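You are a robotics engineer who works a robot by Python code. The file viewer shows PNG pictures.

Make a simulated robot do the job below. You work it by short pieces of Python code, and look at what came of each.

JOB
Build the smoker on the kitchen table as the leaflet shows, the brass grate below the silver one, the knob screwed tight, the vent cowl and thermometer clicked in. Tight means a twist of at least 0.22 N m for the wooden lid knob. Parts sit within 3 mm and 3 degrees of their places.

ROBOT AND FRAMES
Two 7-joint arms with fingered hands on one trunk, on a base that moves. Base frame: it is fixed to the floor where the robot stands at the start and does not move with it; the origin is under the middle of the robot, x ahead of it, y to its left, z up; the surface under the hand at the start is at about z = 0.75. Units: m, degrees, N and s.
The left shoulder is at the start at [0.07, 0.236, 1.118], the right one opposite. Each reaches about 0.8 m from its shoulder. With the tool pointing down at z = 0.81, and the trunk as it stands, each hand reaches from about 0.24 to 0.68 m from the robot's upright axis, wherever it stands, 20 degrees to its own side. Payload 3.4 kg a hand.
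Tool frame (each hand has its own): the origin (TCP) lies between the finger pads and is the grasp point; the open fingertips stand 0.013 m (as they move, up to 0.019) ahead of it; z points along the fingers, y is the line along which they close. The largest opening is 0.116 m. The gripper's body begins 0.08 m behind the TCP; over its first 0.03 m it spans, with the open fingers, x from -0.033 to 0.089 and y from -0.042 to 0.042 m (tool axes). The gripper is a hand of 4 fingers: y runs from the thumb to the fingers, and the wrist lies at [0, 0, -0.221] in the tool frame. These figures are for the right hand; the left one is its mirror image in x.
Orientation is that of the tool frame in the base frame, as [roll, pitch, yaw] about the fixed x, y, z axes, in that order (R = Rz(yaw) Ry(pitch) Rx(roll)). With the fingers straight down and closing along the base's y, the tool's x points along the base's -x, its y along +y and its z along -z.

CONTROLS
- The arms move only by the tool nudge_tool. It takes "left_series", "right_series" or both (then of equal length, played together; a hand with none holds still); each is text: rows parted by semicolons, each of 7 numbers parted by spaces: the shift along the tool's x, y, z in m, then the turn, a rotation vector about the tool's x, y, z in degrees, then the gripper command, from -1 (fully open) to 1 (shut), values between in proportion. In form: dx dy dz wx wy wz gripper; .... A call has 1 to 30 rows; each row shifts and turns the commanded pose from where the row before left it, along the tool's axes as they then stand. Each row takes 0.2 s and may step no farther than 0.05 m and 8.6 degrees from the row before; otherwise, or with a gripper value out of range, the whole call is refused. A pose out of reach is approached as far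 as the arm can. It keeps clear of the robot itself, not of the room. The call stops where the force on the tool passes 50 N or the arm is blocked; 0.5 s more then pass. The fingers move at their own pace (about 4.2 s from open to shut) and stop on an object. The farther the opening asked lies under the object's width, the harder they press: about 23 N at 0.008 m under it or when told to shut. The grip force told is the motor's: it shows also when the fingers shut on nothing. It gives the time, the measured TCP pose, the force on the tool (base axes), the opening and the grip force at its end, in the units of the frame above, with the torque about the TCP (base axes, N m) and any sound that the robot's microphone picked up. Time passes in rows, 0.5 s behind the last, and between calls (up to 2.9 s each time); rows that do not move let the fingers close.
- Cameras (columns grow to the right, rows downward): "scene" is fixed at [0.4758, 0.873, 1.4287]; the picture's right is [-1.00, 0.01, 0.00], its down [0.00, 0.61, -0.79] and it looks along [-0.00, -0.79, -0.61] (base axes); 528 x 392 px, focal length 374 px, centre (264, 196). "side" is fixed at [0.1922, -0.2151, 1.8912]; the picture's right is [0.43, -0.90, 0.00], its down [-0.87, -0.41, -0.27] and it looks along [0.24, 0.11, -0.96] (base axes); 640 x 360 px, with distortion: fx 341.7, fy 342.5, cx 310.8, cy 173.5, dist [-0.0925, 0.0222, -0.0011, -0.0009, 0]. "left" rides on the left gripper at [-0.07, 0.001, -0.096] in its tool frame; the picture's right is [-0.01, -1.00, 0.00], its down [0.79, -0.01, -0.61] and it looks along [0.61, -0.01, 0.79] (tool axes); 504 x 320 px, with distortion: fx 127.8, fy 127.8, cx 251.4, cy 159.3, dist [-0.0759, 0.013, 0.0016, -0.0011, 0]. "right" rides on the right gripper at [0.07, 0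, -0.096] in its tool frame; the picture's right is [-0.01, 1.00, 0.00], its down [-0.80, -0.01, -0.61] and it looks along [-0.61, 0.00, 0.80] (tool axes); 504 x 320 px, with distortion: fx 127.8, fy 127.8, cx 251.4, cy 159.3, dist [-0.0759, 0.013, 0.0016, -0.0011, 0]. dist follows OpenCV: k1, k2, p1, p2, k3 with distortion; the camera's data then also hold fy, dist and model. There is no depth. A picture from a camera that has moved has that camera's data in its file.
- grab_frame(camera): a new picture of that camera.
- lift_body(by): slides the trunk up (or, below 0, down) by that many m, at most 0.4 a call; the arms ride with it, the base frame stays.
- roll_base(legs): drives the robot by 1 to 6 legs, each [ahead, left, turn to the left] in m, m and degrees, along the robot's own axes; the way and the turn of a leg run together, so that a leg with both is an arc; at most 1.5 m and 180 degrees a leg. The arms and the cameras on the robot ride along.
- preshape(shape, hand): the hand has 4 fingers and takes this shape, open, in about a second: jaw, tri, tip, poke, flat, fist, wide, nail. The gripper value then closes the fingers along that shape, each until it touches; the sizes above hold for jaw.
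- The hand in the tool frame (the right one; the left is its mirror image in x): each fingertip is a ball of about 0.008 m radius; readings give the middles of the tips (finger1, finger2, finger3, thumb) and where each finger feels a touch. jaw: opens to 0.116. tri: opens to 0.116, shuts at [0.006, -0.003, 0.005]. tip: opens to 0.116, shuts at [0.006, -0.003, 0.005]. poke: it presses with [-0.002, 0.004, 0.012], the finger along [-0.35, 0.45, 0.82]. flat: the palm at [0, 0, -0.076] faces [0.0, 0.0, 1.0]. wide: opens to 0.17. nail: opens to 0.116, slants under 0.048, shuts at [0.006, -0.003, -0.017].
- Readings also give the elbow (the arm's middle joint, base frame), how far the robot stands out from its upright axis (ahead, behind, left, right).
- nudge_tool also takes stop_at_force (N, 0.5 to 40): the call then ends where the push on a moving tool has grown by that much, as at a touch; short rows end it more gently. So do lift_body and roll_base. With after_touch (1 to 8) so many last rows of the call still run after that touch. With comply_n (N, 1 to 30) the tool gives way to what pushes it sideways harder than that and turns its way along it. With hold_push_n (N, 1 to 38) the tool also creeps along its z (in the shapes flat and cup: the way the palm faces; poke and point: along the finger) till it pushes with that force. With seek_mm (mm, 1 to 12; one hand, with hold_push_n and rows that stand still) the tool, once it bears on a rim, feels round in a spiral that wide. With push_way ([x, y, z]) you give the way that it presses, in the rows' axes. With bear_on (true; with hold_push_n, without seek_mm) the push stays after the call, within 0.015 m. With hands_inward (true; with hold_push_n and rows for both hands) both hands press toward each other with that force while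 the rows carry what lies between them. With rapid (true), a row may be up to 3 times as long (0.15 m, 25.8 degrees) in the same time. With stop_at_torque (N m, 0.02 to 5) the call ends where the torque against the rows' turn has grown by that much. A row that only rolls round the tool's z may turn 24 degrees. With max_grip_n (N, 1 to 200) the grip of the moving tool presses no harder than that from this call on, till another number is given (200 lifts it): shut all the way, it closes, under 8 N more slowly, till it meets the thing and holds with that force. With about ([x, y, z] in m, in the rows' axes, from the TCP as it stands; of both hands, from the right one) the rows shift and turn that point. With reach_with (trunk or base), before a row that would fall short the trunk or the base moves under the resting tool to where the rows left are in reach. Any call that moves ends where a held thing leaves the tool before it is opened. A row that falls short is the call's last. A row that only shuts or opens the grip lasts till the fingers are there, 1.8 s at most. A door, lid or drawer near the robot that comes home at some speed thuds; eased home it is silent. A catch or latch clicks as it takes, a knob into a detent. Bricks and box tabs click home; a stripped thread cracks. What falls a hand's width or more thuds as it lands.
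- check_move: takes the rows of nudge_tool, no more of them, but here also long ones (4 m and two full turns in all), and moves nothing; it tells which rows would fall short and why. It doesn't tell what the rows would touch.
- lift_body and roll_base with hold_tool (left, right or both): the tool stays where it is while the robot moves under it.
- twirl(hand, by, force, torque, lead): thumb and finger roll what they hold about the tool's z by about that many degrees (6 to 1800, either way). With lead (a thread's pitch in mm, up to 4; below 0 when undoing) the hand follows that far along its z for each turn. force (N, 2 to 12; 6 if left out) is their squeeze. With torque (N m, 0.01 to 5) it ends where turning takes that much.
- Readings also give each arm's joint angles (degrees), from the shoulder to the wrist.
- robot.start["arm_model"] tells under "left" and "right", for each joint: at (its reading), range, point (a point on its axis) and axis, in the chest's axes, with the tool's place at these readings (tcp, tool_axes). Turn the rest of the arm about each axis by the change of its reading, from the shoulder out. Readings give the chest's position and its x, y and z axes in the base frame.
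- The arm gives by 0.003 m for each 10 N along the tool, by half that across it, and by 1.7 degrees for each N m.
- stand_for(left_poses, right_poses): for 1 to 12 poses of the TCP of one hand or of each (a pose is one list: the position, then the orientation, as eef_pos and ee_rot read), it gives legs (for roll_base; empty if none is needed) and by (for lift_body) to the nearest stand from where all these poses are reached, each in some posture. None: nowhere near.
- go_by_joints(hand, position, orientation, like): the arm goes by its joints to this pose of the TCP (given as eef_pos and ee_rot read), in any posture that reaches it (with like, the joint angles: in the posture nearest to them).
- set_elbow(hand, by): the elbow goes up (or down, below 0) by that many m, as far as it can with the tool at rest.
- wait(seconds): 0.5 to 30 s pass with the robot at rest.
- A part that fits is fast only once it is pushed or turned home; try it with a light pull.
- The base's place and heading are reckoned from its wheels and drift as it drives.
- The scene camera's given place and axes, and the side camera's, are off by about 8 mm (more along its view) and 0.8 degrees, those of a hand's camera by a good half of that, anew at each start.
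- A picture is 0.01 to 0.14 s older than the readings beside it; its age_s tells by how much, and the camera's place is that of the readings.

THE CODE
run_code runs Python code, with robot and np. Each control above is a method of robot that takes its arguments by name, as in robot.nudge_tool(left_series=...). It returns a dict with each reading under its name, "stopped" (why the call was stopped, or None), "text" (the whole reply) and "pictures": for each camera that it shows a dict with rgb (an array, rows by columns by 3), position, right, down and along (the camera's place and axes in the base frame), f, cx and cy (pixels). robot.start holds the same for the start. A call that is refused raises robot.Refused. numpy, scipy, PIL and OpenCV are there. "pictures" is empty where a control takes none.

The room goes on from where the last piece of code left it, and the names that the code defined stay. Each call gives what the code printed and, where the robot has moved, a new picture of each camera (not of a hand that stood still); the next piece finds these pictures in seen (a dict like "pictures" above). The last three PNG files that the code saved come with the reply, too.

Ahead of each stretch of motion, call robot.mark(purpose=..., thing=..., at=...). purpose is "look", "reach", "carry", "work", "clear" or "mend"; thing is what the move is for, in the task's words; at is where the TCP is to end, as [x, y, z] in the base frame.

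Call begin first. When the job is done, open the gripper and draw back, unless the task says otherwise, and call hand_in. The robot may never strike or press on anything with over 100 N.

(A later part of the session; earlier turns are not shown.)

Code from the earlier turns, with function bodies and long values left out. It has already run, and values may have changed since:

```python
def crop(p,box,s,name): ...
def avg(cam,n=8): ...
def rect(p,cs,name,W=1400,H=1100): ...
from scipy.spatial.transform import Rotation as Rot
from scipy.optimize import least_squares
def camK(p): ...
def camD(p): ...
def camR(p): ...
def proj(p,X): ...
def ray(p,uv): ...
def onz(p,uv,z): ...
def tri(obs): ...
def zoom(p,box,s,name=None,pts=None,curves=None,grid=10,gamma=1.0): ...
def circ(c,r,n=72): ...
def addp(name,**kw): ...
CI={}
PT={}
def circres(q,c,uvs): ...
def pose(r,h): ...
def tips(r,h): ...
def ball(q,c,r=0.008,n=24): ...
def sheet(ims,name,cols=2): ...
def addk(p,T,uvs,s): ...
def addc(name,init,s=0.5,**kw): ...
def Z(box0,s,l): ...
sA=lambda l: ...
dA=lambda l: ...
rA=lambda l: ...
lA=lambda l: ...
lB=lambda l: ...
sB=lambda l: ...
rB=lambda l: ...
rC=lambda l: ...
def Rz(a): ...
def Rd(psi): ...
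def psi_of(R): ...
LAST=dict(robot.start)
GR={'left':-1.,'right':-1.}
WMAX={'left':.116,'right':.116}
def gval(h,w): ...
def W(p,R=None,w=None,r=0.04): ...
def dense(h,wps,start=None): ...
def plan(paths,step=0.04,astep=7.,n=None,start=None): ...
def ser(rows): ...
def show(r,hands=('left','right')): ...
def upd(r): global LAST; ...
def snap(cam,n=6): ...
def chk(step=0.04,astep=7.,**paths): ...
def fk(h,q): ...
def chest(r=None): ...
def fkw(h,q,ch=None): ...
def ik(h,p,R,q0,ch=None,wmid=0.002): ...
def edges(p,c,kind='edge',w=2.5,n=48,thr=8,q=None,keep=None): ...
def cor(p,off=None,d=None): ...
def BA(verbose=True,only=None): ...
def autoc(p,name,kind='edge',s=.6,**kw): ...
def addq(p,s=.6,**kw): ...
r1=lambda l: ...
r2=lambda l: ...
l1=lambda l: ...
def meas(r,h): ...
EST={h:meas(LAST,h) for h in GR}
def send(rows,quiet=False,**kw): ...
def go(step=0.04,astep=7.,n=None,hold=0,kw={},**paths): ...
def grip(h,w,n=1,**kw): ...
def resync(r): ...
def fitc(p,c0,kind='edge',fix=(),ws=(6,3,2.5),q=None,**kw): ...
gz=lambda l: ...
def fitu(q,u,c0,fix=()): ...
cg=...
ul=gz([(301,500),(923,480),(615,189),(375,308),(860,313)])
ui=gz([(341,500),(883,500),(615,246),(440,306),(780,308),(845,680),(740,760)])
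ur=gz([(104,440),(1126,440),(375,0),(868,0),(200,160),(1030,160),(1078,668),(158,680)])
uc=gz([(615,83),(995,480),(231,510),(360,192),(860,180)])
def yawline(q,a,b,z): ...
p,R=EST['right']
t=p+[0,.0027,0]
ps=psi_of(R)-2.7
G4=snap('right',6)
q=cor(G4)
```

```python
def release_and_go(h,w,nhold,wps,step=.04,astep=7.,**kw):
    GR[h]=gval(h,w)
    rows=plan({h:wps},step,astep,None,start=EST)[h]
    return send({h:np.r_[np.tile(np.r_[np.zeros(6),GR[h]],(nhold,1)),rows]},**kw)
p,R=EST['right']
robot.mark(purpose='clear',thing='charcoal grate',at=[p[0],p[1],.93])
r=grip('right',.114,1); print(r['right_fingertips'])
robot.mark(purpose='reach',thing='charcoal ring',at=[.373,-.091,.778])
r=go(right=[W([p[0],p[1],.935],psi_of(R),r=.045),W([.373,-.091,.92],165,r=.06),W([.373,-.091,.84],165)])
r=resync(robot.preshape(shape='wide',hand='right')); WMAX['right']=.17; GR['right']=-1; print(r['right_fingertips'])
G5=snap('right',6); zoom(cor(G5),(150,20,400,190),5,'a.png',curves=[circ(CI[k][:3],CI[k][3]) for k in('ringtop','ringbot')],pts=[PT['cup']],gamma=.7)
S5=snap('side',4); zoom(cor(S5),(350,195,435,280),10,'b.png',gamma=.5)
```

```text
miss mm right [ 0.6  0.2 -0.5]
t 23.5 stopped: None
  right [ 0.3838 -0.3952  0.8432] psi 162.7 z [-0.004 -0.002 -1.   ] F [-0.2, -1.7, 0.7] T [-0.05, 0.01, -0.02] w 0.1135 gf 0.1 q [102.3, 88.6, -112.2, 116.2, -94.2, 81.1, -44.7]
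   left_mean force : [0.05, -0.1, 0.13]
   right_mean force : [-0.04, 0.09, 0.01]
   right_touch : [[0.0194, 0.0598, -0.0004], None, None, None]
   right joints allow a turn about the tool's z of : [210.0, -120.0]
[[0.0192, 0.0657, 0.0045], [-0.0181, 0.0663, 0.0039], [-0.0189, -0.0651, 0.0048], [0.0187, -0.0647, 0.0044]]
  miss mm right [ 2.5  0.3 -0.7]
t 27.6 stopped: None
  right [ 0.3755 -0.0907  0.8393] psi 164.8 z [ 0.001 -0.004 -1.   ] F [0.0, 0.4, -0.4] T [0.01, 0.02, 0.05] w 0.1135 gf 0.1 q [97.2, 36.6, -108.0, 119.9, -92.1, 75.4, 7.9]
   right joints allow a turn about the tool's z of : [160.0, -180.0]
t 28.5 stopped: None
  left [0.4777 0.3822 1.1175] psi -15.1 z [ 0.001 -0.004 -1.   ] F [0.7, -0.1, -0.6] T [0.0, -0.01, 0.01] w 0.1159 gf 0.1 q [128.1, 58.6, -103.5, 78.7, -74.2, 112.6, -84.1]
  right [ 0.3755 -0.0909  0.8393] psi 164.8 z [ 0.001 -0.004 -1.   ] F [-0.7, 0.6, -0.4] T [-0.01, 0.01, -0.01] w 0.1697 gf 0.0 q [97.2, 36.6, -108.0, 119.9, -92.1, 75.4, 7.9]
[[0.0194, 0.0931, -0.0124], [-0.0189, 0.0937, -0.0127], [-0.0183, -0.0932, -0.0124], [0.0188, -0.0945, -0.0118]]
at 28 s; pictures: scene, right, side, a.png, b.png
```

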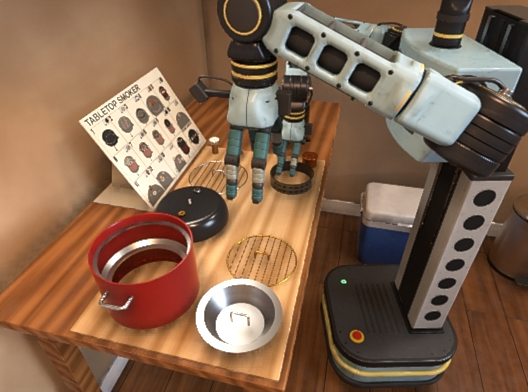

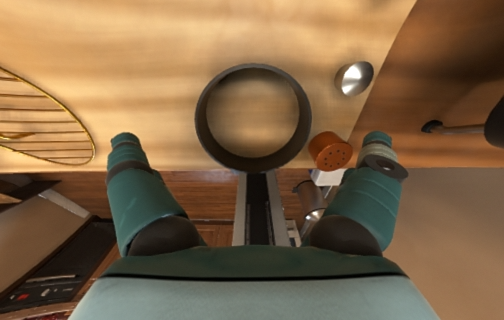

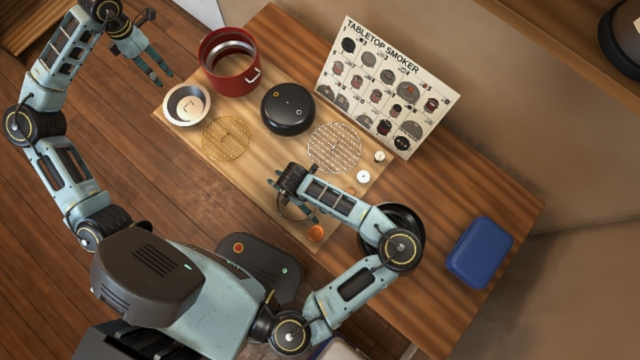

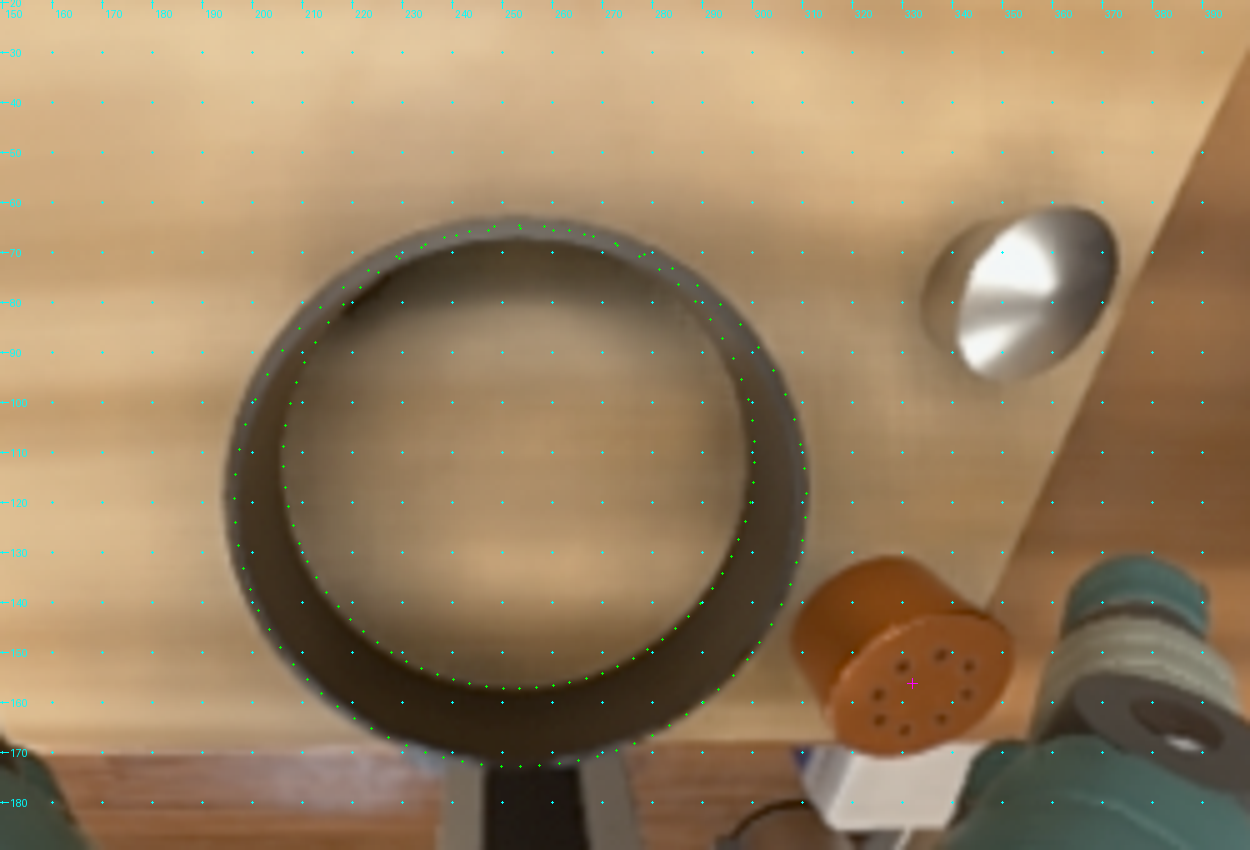

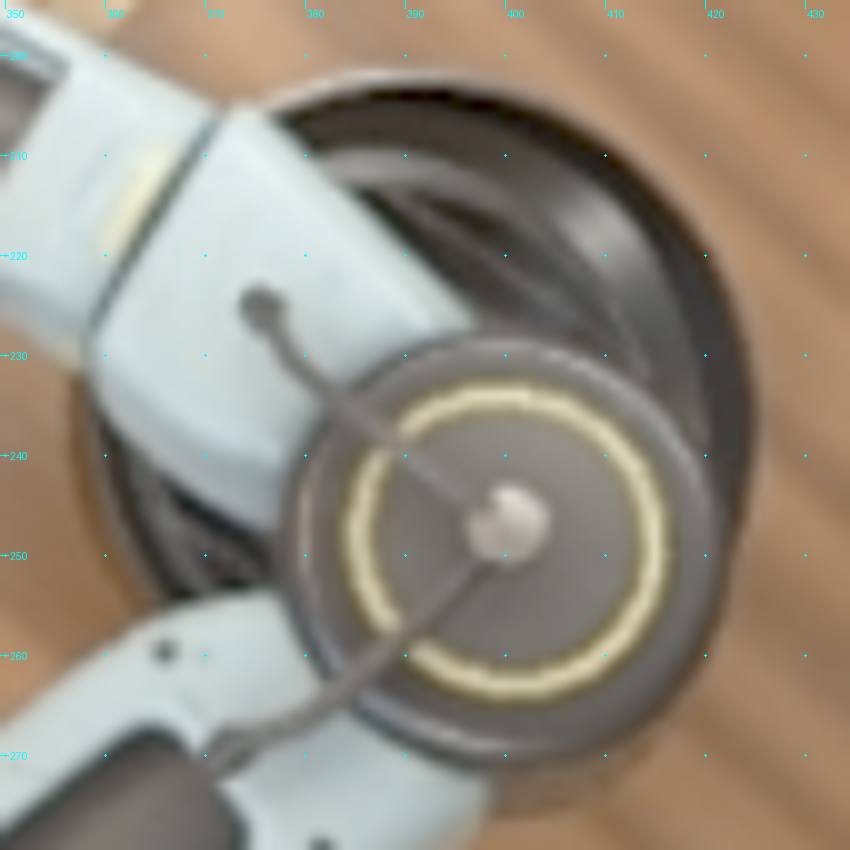

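```python
gz=lambda l:Z((150,20),5,l)
u5=gz([(222,495),(810,485),(518,214),(518,767),(310,298),(725,298),(310,692),(725,688)])
c=fitu(cor(G5),u5,CI['ringtop'],fix=(2,))
r=go(step=.02,astep=5,right=[W([c[0],c[1],.805],180,.152),W([c[0],c[1],.776],180,.152)]); print(r['right_fingertips'])
if not r['stopped'] and not r.get('right_touch'):
    r=grip('right',0,3,max_grip_n=12); print(r['right_fingertips'])
```

```text
fit [ 0.3722 -0.0899  0.7889  0.0684] rms px 0.25
  miss mm right [-2.2  1.9 -3.3]
t 30.4 stopped: None
  right [ 0.37   -0.088   0.7727] psi -179.9 z [ 0. -0. -1.] F [0.9, -0.2, 0.5] T [-0.02, 0.0, -0.03] w 0.1529 gf 0.1 q [91.6, 33.7, -114.2, 116.4, -99.7, 68.6, -5.7]
   right joints allow a turn about the tool's z of : [180.0, -160.0]
[[0.0194, 0.0842, -0.0065], [-0.0196, 0.0839, -0.0068], [-0.0188, -0.0834, -0.0061], [0.0194, -0.0838, -0.0071]]
  miss mm right [ 1.2 -2.5  2.3]
t 32.4 stopped: None
  right [ 0.3712 -0.0905  0.775 ] psi -180.0 z [ 0.002 -0.002 -1.   ] F [0.8, -2.0, 3.1] T [-0.05, -0.05, 0.0] w 0.1439 gf 11.4 q [91.7, 33.7, -114.2, 116.5, -99.8, 68.8, -5.5]
   left_mean force : [-0.07, -0.16, 0.01]
   right_mean force : [-0.17, -0.84, 1.87]
   right_touch : [[0.0165, 0.0643, -0.0192], [-0.017, 0.0656, -0.0186], [-0.0164, -0.0634, -0.02], [0.0182, -0.0646, -0.0199]]
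   right joints allow a turn about the tool's z of : [180.0, -160.0]
[[0.0192, 0.0754, -0.0021], [-0.0194, 0.0776, -0.0028], [-0.0189, -0.0762, -0.0022], [0.019, -0.0773, -0.0031]]
at 32 s; pictures: scene, right, side
```

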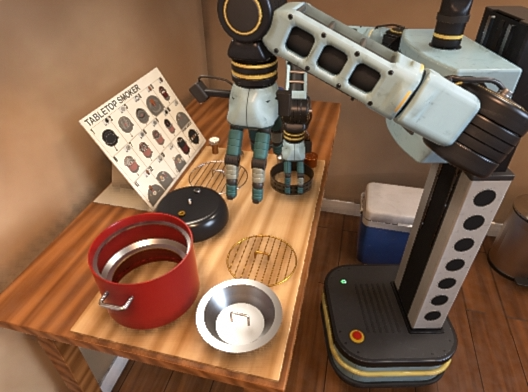

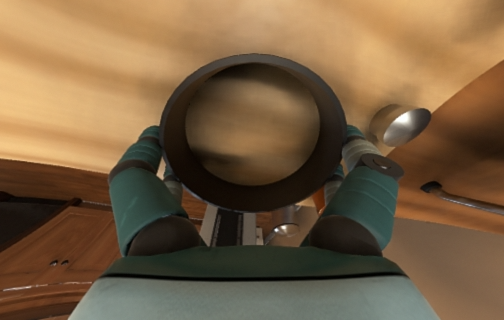

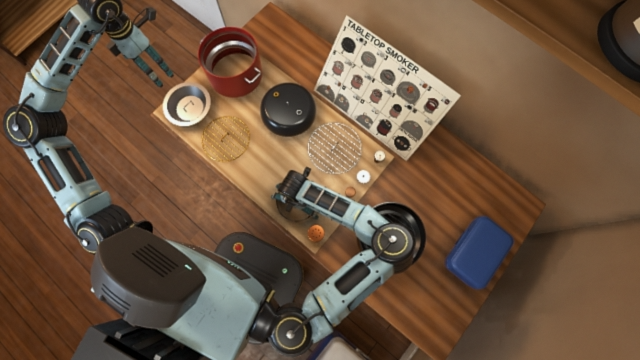

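```python
G6=snap('right',4)
robot.mark(purpose='carry',thing='charcoal ring onto the charcoal grate',at=[.386,-.397,.847])
p,R=EST['right']
r=go(step=.02,right=[W([p[0],p[1],.82],180)]); print(r['right_fingertips'])
tz=[t[2] for t in r.get('right_touch',[]) if t]
if not r['stopped'] and len(tz)==4 and max(tz)<-.012:
    r=go(step=.035,right=[W([p[0],-.15,.94],None,r=.1),W([.386,-.397,.95],180,r=.04),W([.386,-.397,.895],180)])
    G7=snap('right',6); zoom(cor(G7),(130,0,380,220),5,'a.png',gamma=.5,grid=0)
```

```text
miss mm right [-1.  -0.7  2.9]
t 33.9 stopped: None
  right [ 0.3695 -0.0897  0.8229] psi -180.0 z [ 0.     0.002 -1.   ] F [0.0, 0.0, -1.3] T [-0.01, 0.01, -0.04] w 0.1438 gf 11.9 q [96.3, 36.1, -110.0, 120.2, -94.0, 73.3, -6.1]
   right_touch : [[0.0173, 0.0635, -0.0186], [-0.0167, 0.0645, -0.019], [-0.0165, -0.0625, -0.0187], [0.0169, -0.0638, -0.0182]]
   right joints allow a turn about the tool's z of : [180.0, -160.0]
[[0.0192, 0.0761, -0.0018], [-0.0194, 0.0776, -0.0028], [-0.0189, -0.0762, -0.0022], [0.019, -0.0773, -0.0031]]
  miss mm right [ 0.  -1.5 -2.2]
t 37.7 stopped: None
  right [ 0.386  -0.3985  0.8928] psi -180.0 z [ 0.     0.002 -1.   ] F [0.1, 0.4, -1.0] T [0.02, -0.01, 0.01] w 0.1419 gf 11.5 q [102.4, 89.7, -103.0, 116.6, -90.3, 89.3, -63.0]
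   right_touch : [[0.0168, 0.0642, -0.0188], [-0.0172, 0.0653, -0.0181], [-0.0174, -0.0634, -0.019], [0.0187, -0.0642, -0.0195]]
   right joints allow a turn about the tool's z of : [230.0, -110.0]
at 38 s; pictures: scene, right, side, a.png
```

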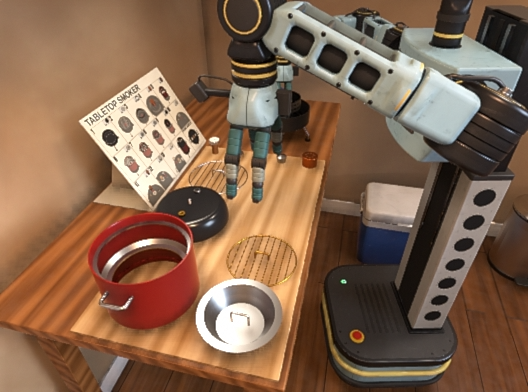

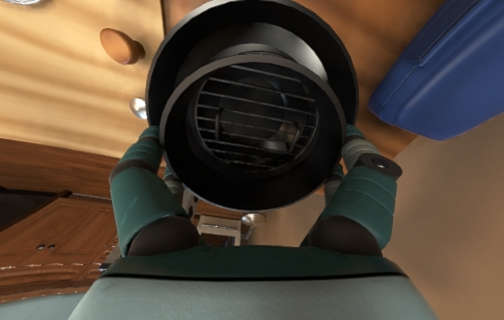

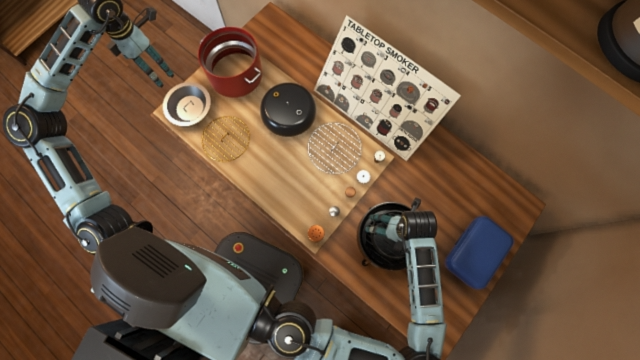

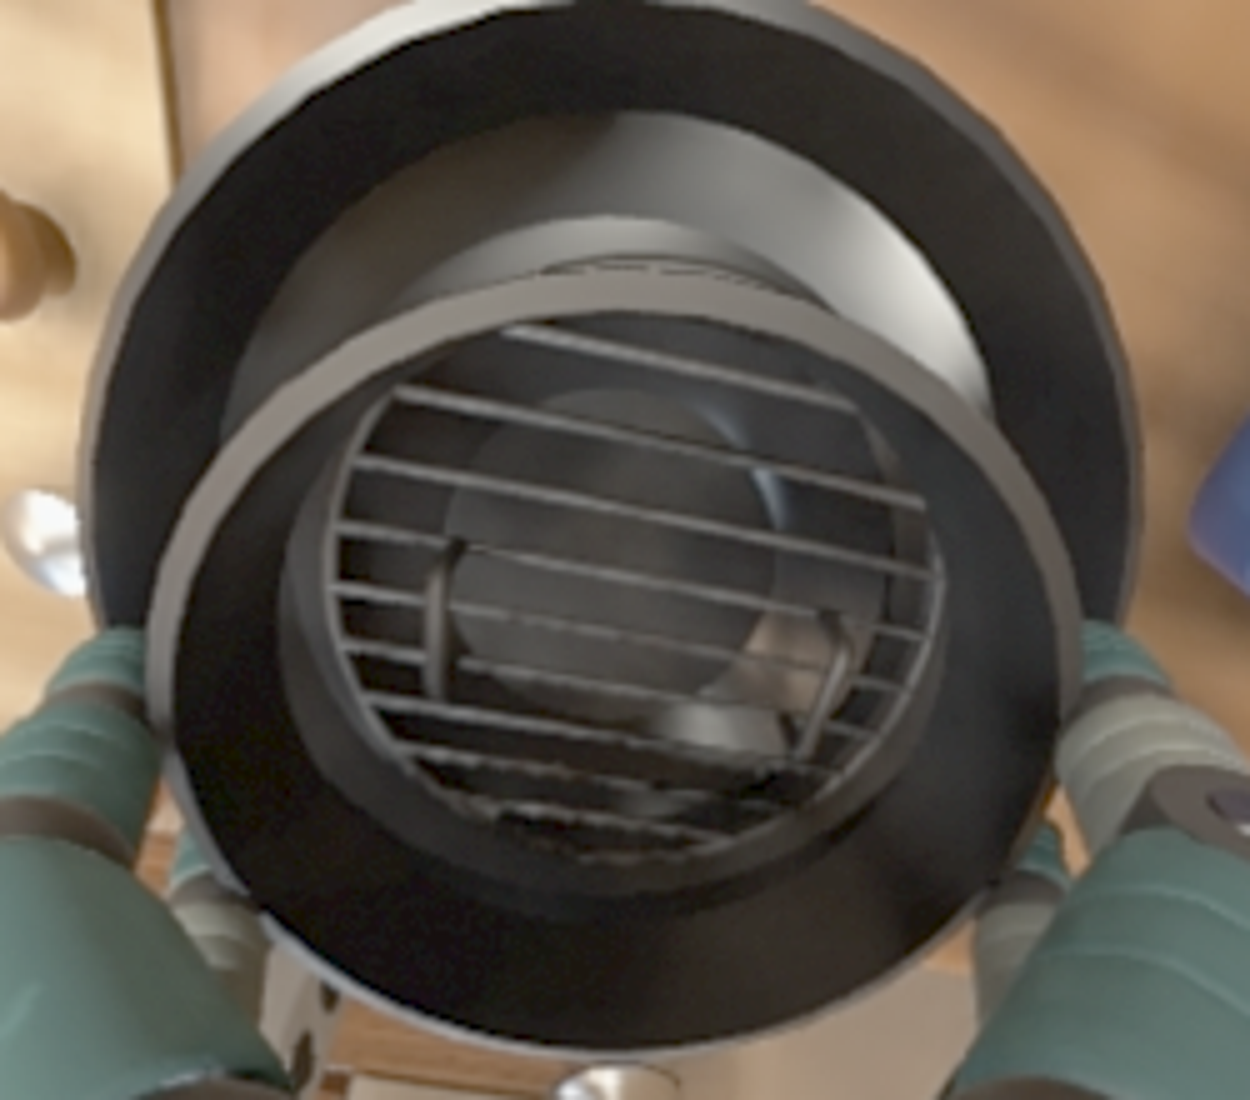

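```python
G7=snap('right',16); q=cor(G7)
gz=lambda l:Z((130,0),5,l)
cb=fitu(q,gz([(77,500),(1145,490),(410,0),(808,0),(170,200),(1050,192),(100,622),(1127,615)]),[.385,-.4,.87,.1003],fix=(3,))
cl=fitu(q,gz([(610,214),(430,280),(740,247),(500,236)]),[.385,-.4,.8235,.081],fix=(2,3))
cgr=fitu(q,gz([(329,560),(350,462),(392,392),(340,645),(365,702),(620,264),(938,590),(925,660),(830,790)]),[.385,-.4,.826,.078],fix=(3,))
cr_=fitu(q,gz([(145,670),(1085,660),(612,270),(615,1062),(270,400),(960,400),(265,920),(930,950)]),[.385,-.4,.912,.0675],fix=(3,))
print(yawline(q,*gz([(335,528),(925,635)]),.827))
zoom(q,(175,35,335,190),8,'a.png',gamma=.4,grid=0,curves=[circ(np.r_[cb[:2],.826],.078)])
zoom(snap('side',6),(350,195,435,280),10,'b.png',gamma=.45)
```

```text
fit [ 0.3856 -0.3969  0.87    0.1003] rms px 0.34
  fit [ 0.3862 -0.3973  0.8235  0.081 ] rms px 0.68
  fit [ 0.3815 -0.4032  0.8263  0.078 ] rms px 0.35
  fit [ 0.3866 -0.3968  0.9075  0.0675] rms px 0.65
-10.617729264343481
at 38 s; pictures: a.png, b.png
```

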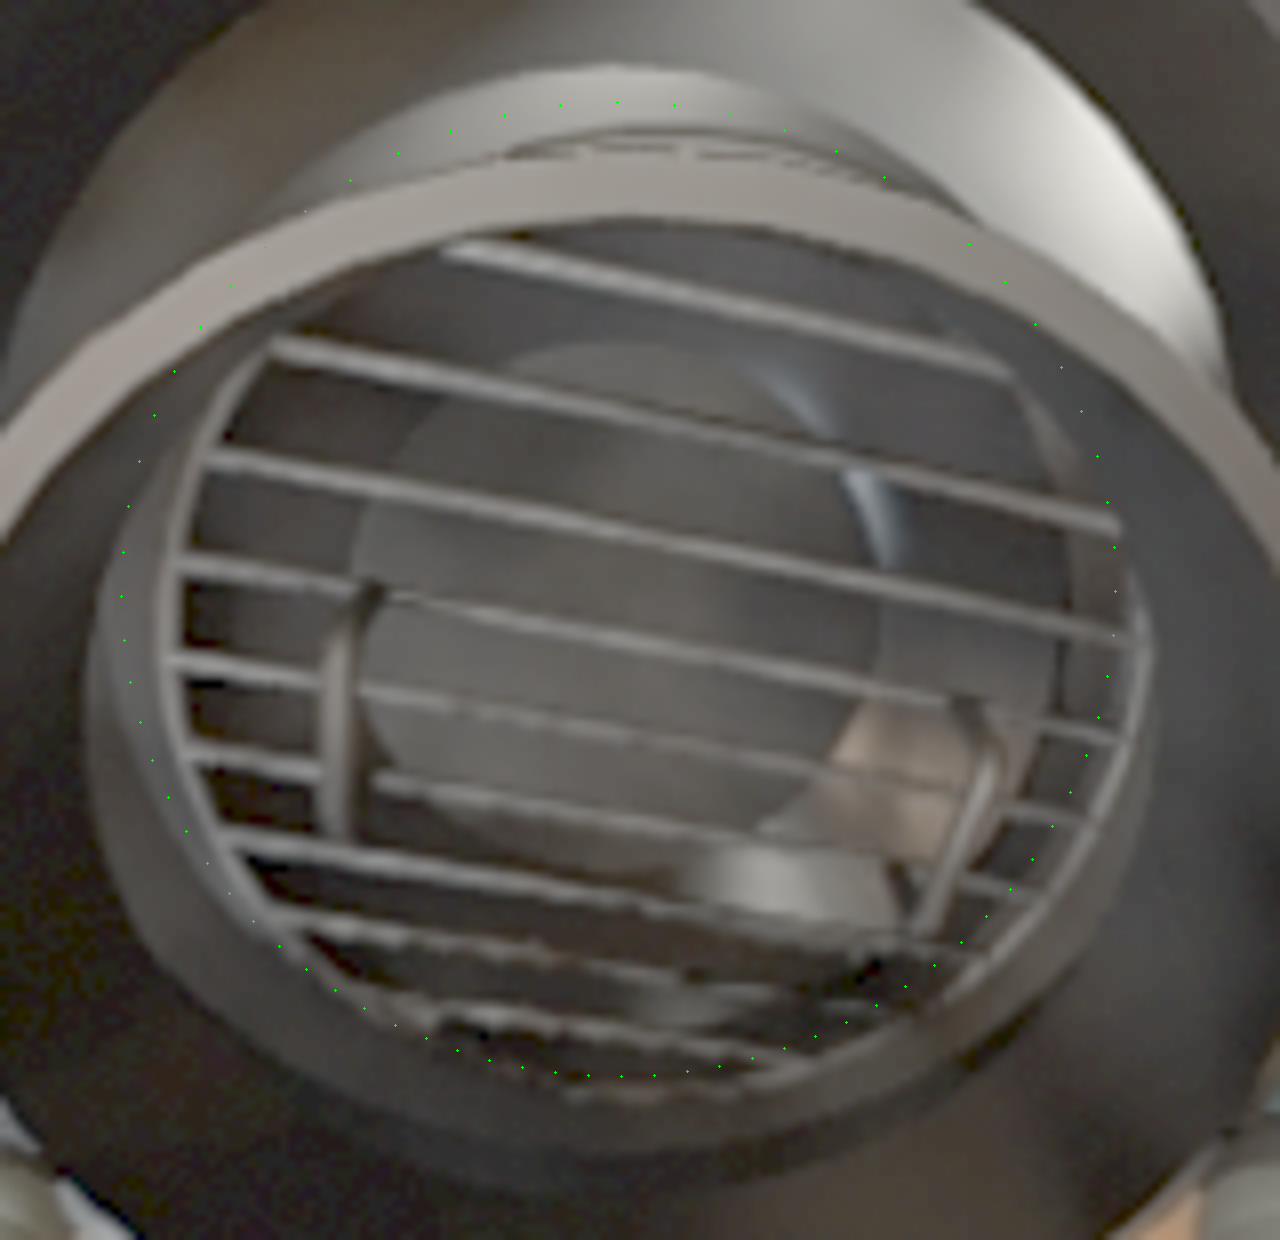

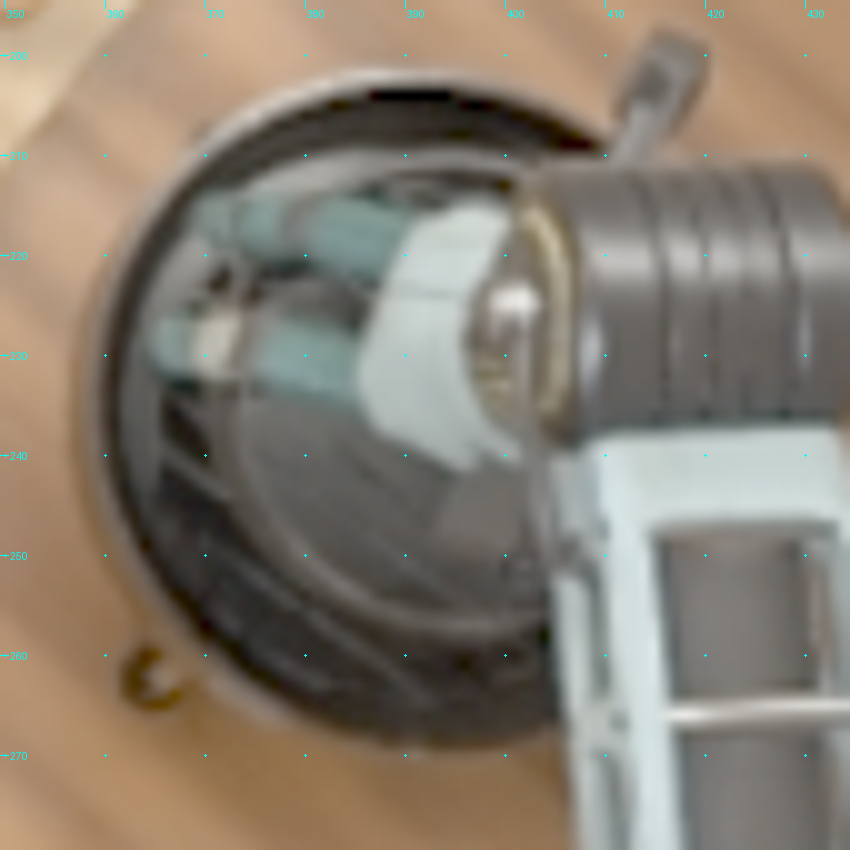

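```python
robot.mark(purpose='mend',thing='charcoal grate back into its seat, under the ring',at=[.385,-.398,.847])
p,R=EST['right']; ctr=p[:2]+(cb[:2]-cr_[:2]); t=ctr+[-.003,-.004]
r=go(step=.012,right=[W([t[0],t[1],.875],180),W([t[0],t[1],.843],180)],kw=dict(stop_at_force=3))
G8=snap('right',8); zoom(cor(G8),(130,0,380,220),5,'a.png',gamma=.45,grid=0)
```

```text
miss mm right [1.2 1.1 6.8]
t 40.5 stopped: stopped in row 7 (right hand): the force on the tool changed by as much as was asked; the commanded pose now lies on the row's line, as far along as the tool got
  right [ 0.3833 -0.4005  0.8498] psi -180.0 z [ 0.    -0.002 -1.   ] F [-0.7, -1.1, 0.2] T [-0.1, 0.01, 0.04] w 0.1423 gf 11.6 q [97.1, 89.8, -105.7, 116.5, -94.1, 82.2, -63.0]
   right_touch : [[0.0178, 0.0651, -0.0181], [-0.0175, 0.0651, -0.0192], [-0.0171, -0.0624, -0.0186], [0.0175, -0.0634, -0.0188]]
   right joints allow a turn about the tool's z of : [230.0, -100.0]
   stopped in row 7 (right hand) : the force on the tool changed by as much as was asked; the commanded pose now lies on the row's line, as far along as the tool got
at 41 s; pictures: scene, right, side, a.png
```

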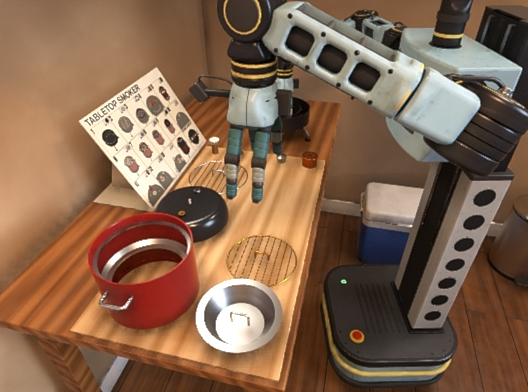

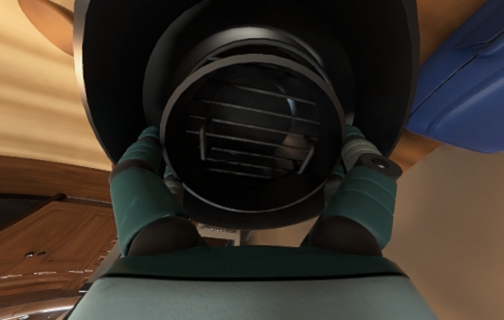

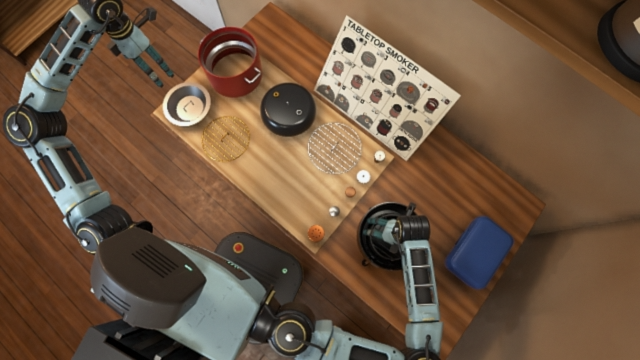

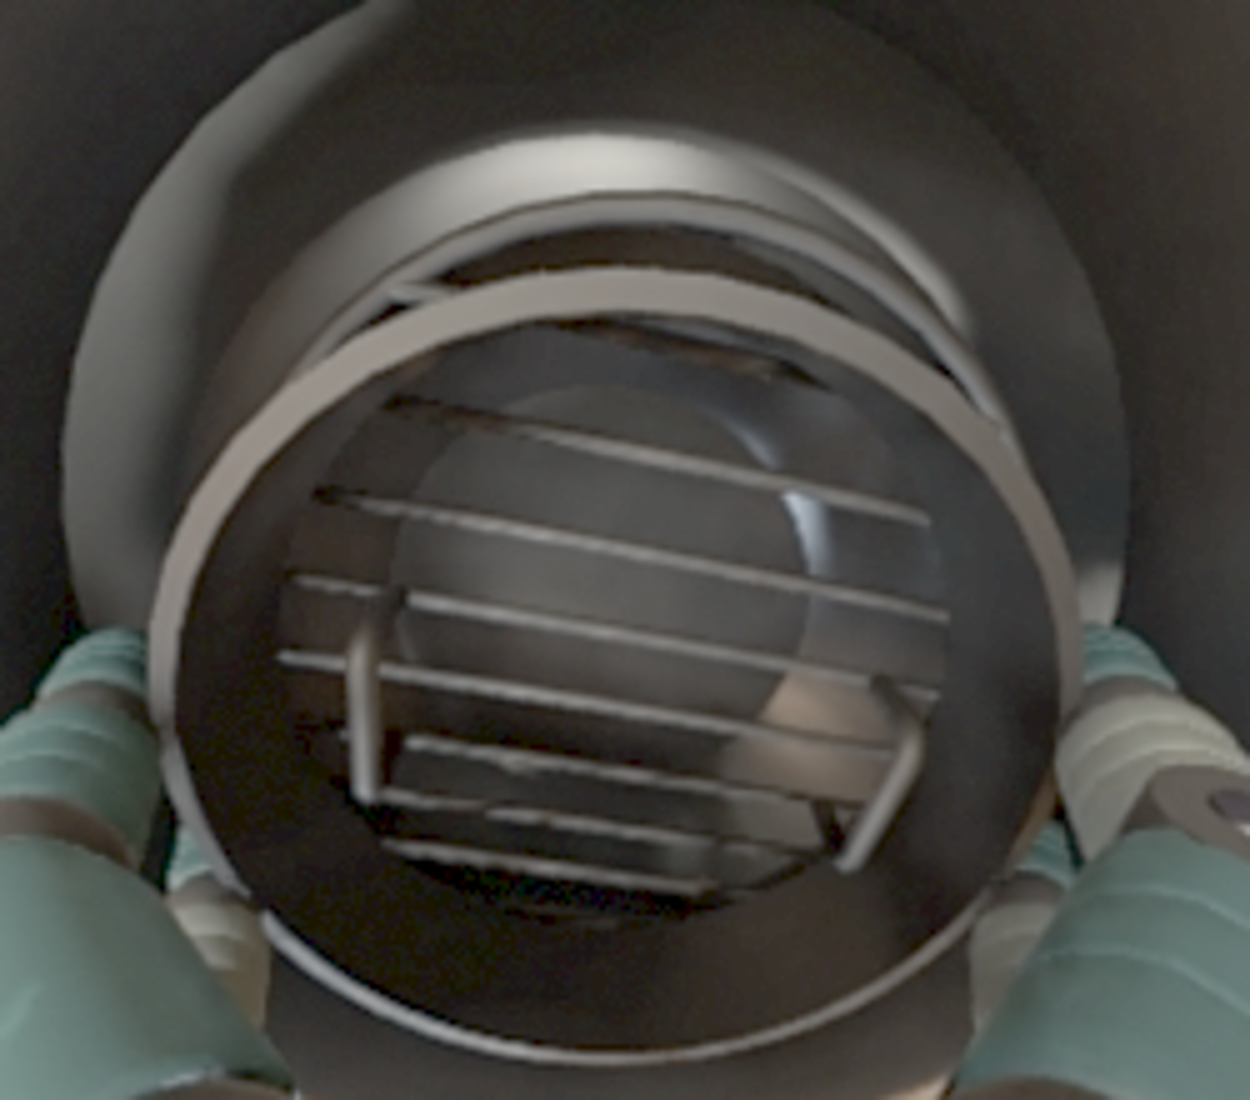

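```python
p,R=EST['right']
r=go(step=.0015,astep=1,n=8,hold=3,right=[W(p+[.0035,.005,0],177)],kw=dict(hold_push_n=5))
G8=snap('right',10); zoom(cor(G8),(130,0,380,220),5,'a.png',gamma=.45,grid=0)
```

```text
miss mm right [-1.2  0.1 -1.5]
t 43.0 stopped: None
  right [ 0.3856 -0.3954  0.8483] psi 177.3 z [ 0.005 -0.007 -1.   ] F [0.4, -0.2, 4.3] T [-0.3, 0.09, 0.07] w 0.1431 gf 11.6 q [96.6, 88.9, -105.5, 116.5, -94.5, 81.8, -59.3]
   left_mean force : [-0.3, 0.3, 0.26]
   right_mean force : [0.03, -1.01, 3.29]
   right_touch : [[0.0167, 0.0644, -0.0189], [-0.0161, 0.0652, -0.0191], [-0.0168, -0.0633, -0.0194], [0.0175, -0.0642, -0.0177]]
   right joints allow a turn about the tool's z of : [230.0, -110.0]
at 43 s; pictures: scene, right, side, a.png
```

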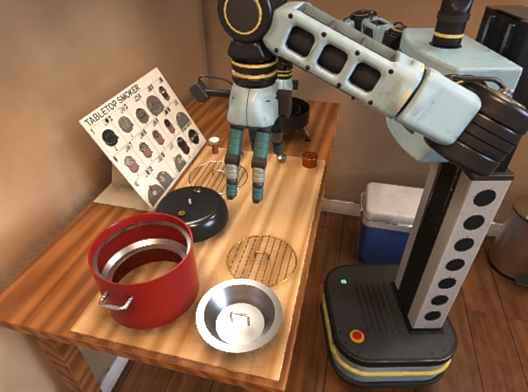

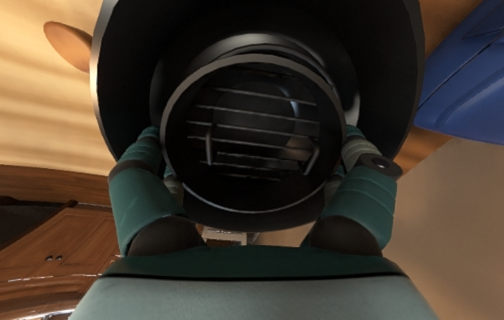

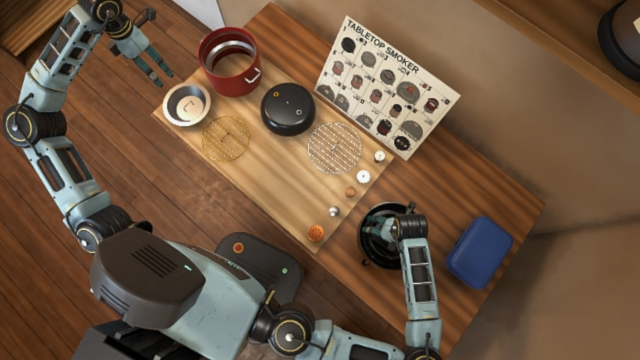

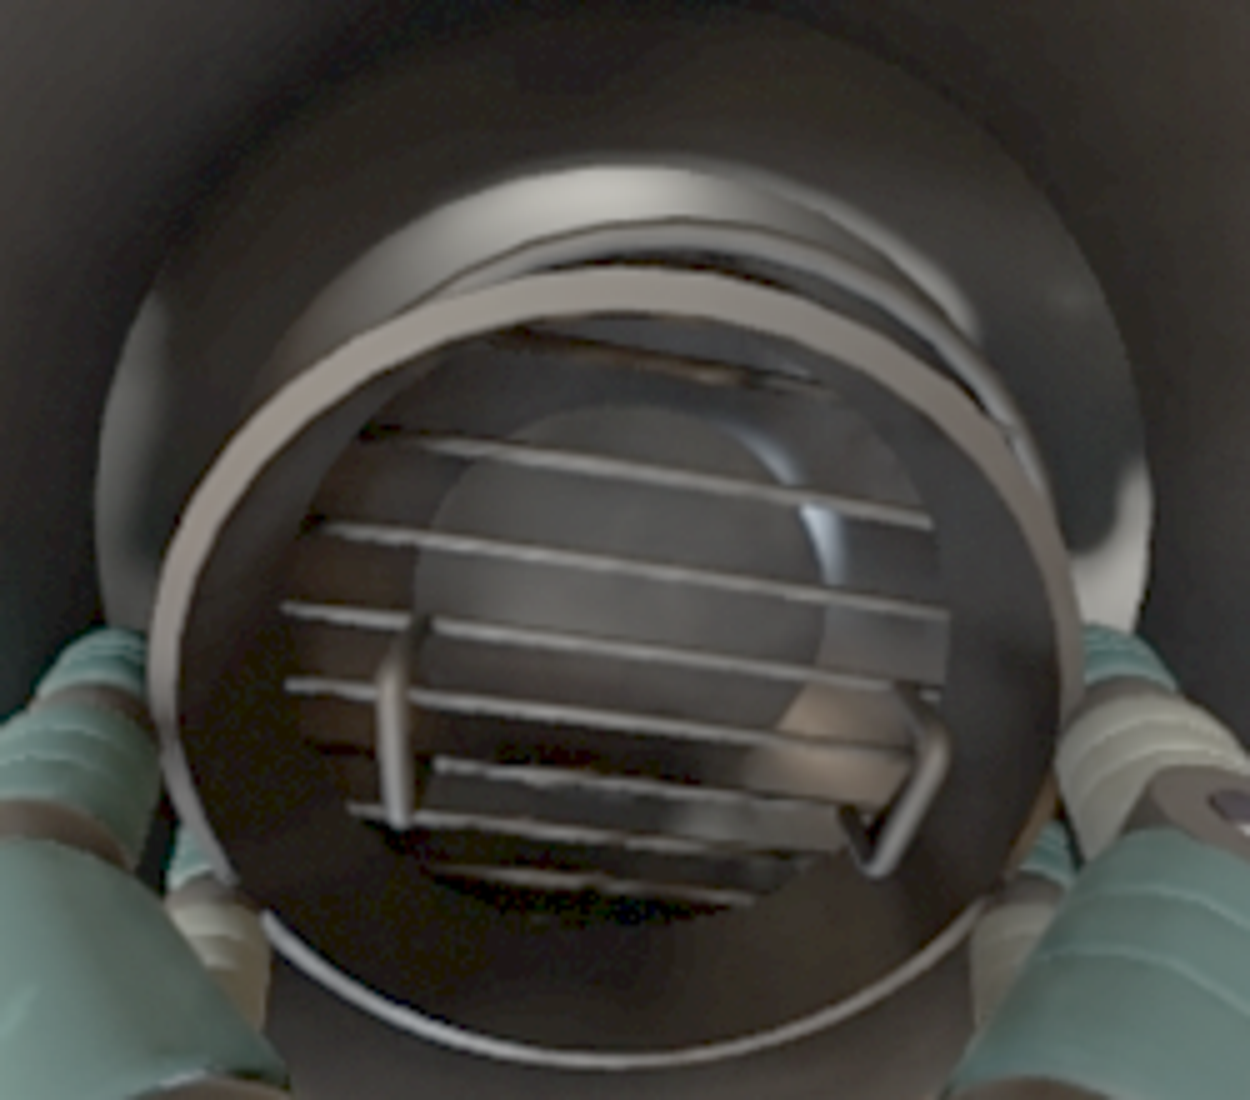

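```python
p,R=EST['right']; dirv=np.array([np.cos(np.radians(58)),np.sin(np.radians(58))])
r=go(step=.005,astep=8,right=[W([ctr[0],ctr[1],.856],179,r=.002),W([ctr[0],ctr[1],.856],238)])
if not r['stopped']:
    t=ctr+dirv*.011
    r=go(step=.002,right=[W([t[0],t[1],.856],238)],kw=dict(stop_at_force=2.5))
G9=snap('right',10); zoom(cor(G9),(130,0,380,220),5,'a.png',gamma=.45,grid=0)
```

```text
miss mm right [ 1.4 -0.2 -0.9]
t 45.7 stopped: None
  right [ 0.3865 -0.3978  0.8551] psi -122.5 z [-0.004  0.011 -1.   ] F [-0.1, -0.1, -1.1] T [-0.01, 0.0, -0.01] w 0.1432 gf 12.3 q [93.5, 89.1, -101.1, 115.7, -92.7, 83.0, -120.8]
   right_touch : [[0.0166, 0.0643, -0.0188], [-0.0161, 0.0654, -0.0195], [-0.0171, -0.0621, -0.0196], [0.018, -0.0637, -0.019]]
   right joints allow a turn about the tool's z of : [290.0, -50.0]
  miss mm right [-1.8 -4.5  0.7]
t 47.6 stopped: stopped in row 7 (right hand): the force on the tool changed by as much as was asked; the commanded pose now lies on the row's line, as far along as the tool got
  right [ 0.3891 -0.3928  0.8567] psi -122.1 z [-0.001  0.011 -1.   ] F [0.1, -2.4, 2.6] T [0.01, -0.16, -0.01] w 0.1408 gf 12.3 q [93.4, 88.2, -100.7, 115.6, -92.7, 83.0, -120.3]
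   right_touch : [[0.0165, 0.064, -0.0103], [-0.0163, 0.066, -0.0118], [-0.0178, -0.0624, -0.012], [0.0173, -0.0648, -0.0114]]
   right joints allow a turn about the tool's z of : [290.0, -50.0]
   stopped in row 7 (right hand) : the force on the tool changed by as much as was asked; the commanded pose now lies on the row's line, as far along as the tool got
at 48 s; pictures: scene, right, side, a.png
```

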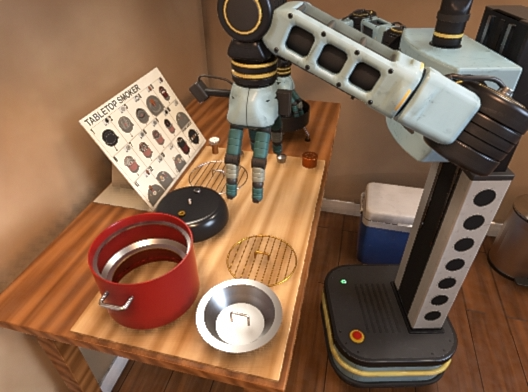

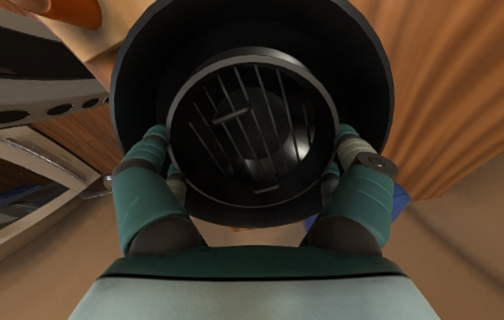

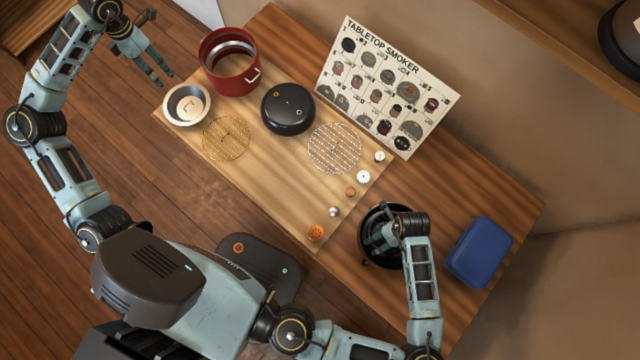

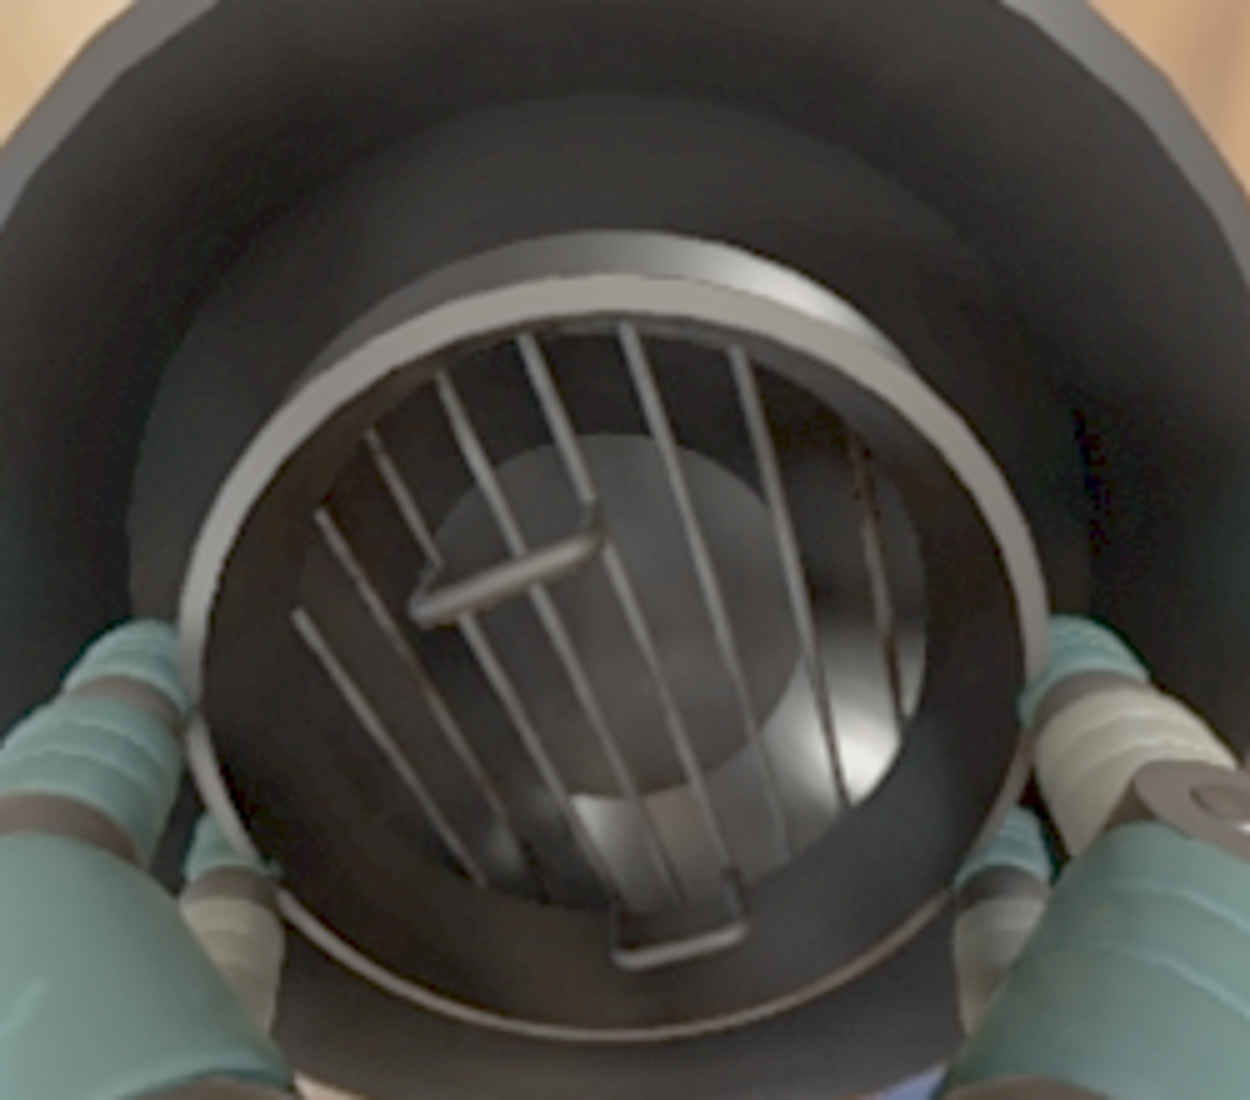

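```python
q=cor(G9)
def fitgrate(q,bars,corners,x0,pitch=.0156,hv=.047,hh=.018,ringpts=None,rr=.078,level=False):
    def f(x):
        Rg=Rot.from_euler('xyz',x[3:6],degrees=True).as_matrix(); res=[]
        for k,l in bars.items():
            a=x[:3]+Rg@[k*pitch,0,0]; d=Rg[:,1]; n=np.cross(a-q['position'],d); n/=np.linalg.norm(n); res+=list(ray(q,l)@n*q['f'])
        for (k,s),uv in corners.items(): res+=list(.7*(proj(q,x[:3]+Rg@[k*pitch,s*hv,x[6]])[0]-uv))
        if ringpts is not None:
            C=proj(q,x[:3]+circ([0,0,0],rr,720)@Rg.T); u=np.array(ringpts); i=np.linalg.norm(u[:,None]-C,axis=2).argmin(1); t=C[(i+1)%720]-C[i-1]; t/=np.linalg.norm(t,axis=1)[:,None]; e=u-C[i]; res+=list(e[:,0]*t[:,1]-e[:,1]*t[:,0])
        res.append((x[6]-hh)*200)
        if level: res+=[x[3]*10,x[4]*10]
        return np.array(res)
    s=least_squares(f,np.r_[x0,hh],x_scale=[.001]*3+[1]*3+[.001]); print('grate',s.x,'rms',np.sqrt(np.mean(s.fun**2)).round(2)); return s.x
bars={-3:[(298,613),(480,878)],-2:[(320,514),(515,845)],-1:[(370,433),(470,622),(605,880)],0:[(441,374),(520,552),(678,898)],1:[(524,338),(592,500),(728,875)],2:[(625,326),(785,850)],3:[(736,350),(843,803)],4:[(853,440),(903,718)]}
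g9=fitgrate(q,{k:gz(v) for k,v in bars.items()},dict(zip([(-1,1),(1,1),(-1,-1),(1,-1)],gz([(423,612),(594,543),(624,962),(742,934)]))),[.381,-.403,.826,0,0,-10])
cl=fitu(q,gz([(620,229),(420,280),(810,280),(320,358),(900,358)]),[.385,-.4,.8235,.081],fix=(2,3))
fitu(q,gz([(620,93),(128,530),(1092,560),(250,250),(990,260)]),[.385,-.4,.838,.093],fix=(2,))
fitu(q,gz([(135,0),(1090,0),(0,150),(1249,172),(300,1075),(945,1075)]),[.385,-.4,.87,.1003],fix=(3,))
cr_=fitu(q,gz([(179,640),(1049,630),(620,273),(612,1040),(290,400),(950,400),(282,905),(940,905)]),[.385,-.4,.87,.0665],fix=(3,))
q7=cor(G7)
bars={3:[(400,393),(920,503)],2:[(355,462),(930,575)],1:[(335,528),(925,635)],0:[(335,590),(895,686)],-1:[(345,647),(860,733)],-2:[(370,702),(830,773)],-3:[(400,748),(790,806)],4:[(505,328),(855,408)]}
g7=fitgrate(q7,{k:gz(v) for k,v in bars.items()},dict(zip([(1,1),(-1,1),(1,-1),(-1,-1)],gz([(440,572),(436,695),(843,645),(803,757)]))),[.381,-.403,.826,0,0,-10],ringpts=gz([(329,560),(350,462),(392,392),(340,645),(365,702),(620,264),(938,590),(925,660),(830,790)]))
```

```text
grate [  0.3813  -0.405    0.8247  -2.6221   0.2751 -11.0251   0.0182] rms 0.33
  fit [ 0.3872 -0.3962  0.8235  0.081 ] rms px 0.52
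  fit [ 0.3894 -0.3929  0.838   0.0892] rms px 0.46
  fit [ 0.3868 -0.3976  0.8709  0.1003] rms px 0.75
  fit [ 0.3913 -0.3907  0.8645  0.0665] rms px 0.74
grate [  0.3809  -0.4026   0.8262  -0.6838  -0.8272 -10.5355   0.0177] rms 0.32
at 48 s; pictures: none, as the robot has not moved
```

```python
robot.mark(purpose='mend',thing='charcoal ring set aside, to reseat the charcoal grate',at=[.372,-.091,.783])
p,R=EST['right']
r=go(step=.012,right=[W([p[0]-.002,p[1]-.003,.862],238,r=.004),W([p[0]-.002,p[1]-.003,.885],238)]); 
tz=[t[2] for t in r.get('right_touch',[]) if t]
if not r['stopped'] and len(tz)==4 and max(tz)<-.006:
    r=go(step=.03,right=[W([p[0]-.002,p[1]-.003,.95],230,r=.04),W([.372,-.091,.93],180,r=.06),W([.372,-.091,.795],180)])
    if not r['stopped']: r=go(step=.01,right=[W([.372,-.091,.775],180)],kw=dict(stop_at_force=2.5))
```

```text
miss mm right [-1.1  2.  -1.1]
t 49.0 stopped: None
  right [ 0.386  -0.3938  0.8839] psi -122.0 z [-0.    -0.004 -1.   ] F [0.7, -0.9, -1.4] T [0.01, -0.01, -0.02] w 0.1408 gf 11.9 q [95.3, 89.3, -97.7, 117.1, -91.4, 87.9, -120.1]
   right_touch : [[0.0165, 0.0634, -0.0097], [-0.0167, 0.0646, -0.0109], [-0.0167, -0.0631, -0.0119], [0.0185, -0.0647, -0.0114]]
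   right joints allow a turn about the tool's z of : [290.0, -50.0]
  miss mm right [-1.5  0.4 -2.7]
t 53.9 stopped: None
  right [ 0.3705 -0.0906  0.7923] psi 179.9 z [-0.    -0.003 -1.   ] F [0.7, -0.7, -0.9] T [0.01, -0.03, -0.02] w 0.1398 gf 11.6 q [86.4, 36.5, -106.0, 117.7, -101.5, 75.6, -6.8]
   right_touch : [[0.0167, 0.0657, -0.0103], [-0.0155, 0.0646, -0.0116], [-0.0163, -0.0632, -0.012], [0.0166, -0.0637, -0.0104]]
   right joints allow a turn about the tool's z of : [180.0, -160.0]
  miss mm right [-0.1  0.2  9.1]
t 55.2 stopped: stopped in row 4 (right hand): the force on the tool changed by as much as was asked; the commanded pose now lies on the row's line, as far along as the tool got
  right [ 0.3719 -0.0908  0.7841] psi 179.9 z [ 0.002 -0.005 -1.   ] F [-0.4, 0.7, 0.0] T [-0.05, -0.09, -0.02] w 0.1381 gf 11.6 q [85.5, 36.3, -106.5, 117.1, -102.6, 75.0, -6.9]
   right_touch : [[0.0173, 0.0647, -0.0101], [-0.0163, 0.0646, -0.0105], [-0.0171, -0.0632, -0.0109], [0.0183, -0.0638, -0.0104]]
   right joints allow a turn about the tool's z of : [180.0, -160.0]
   stopped in row 4 (right hand) : the force on the tool changed by as much as was asked; the commanded pose now lies on the row's line, as far along as the tool got
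at 55 s; pictures: scene, right, side
```

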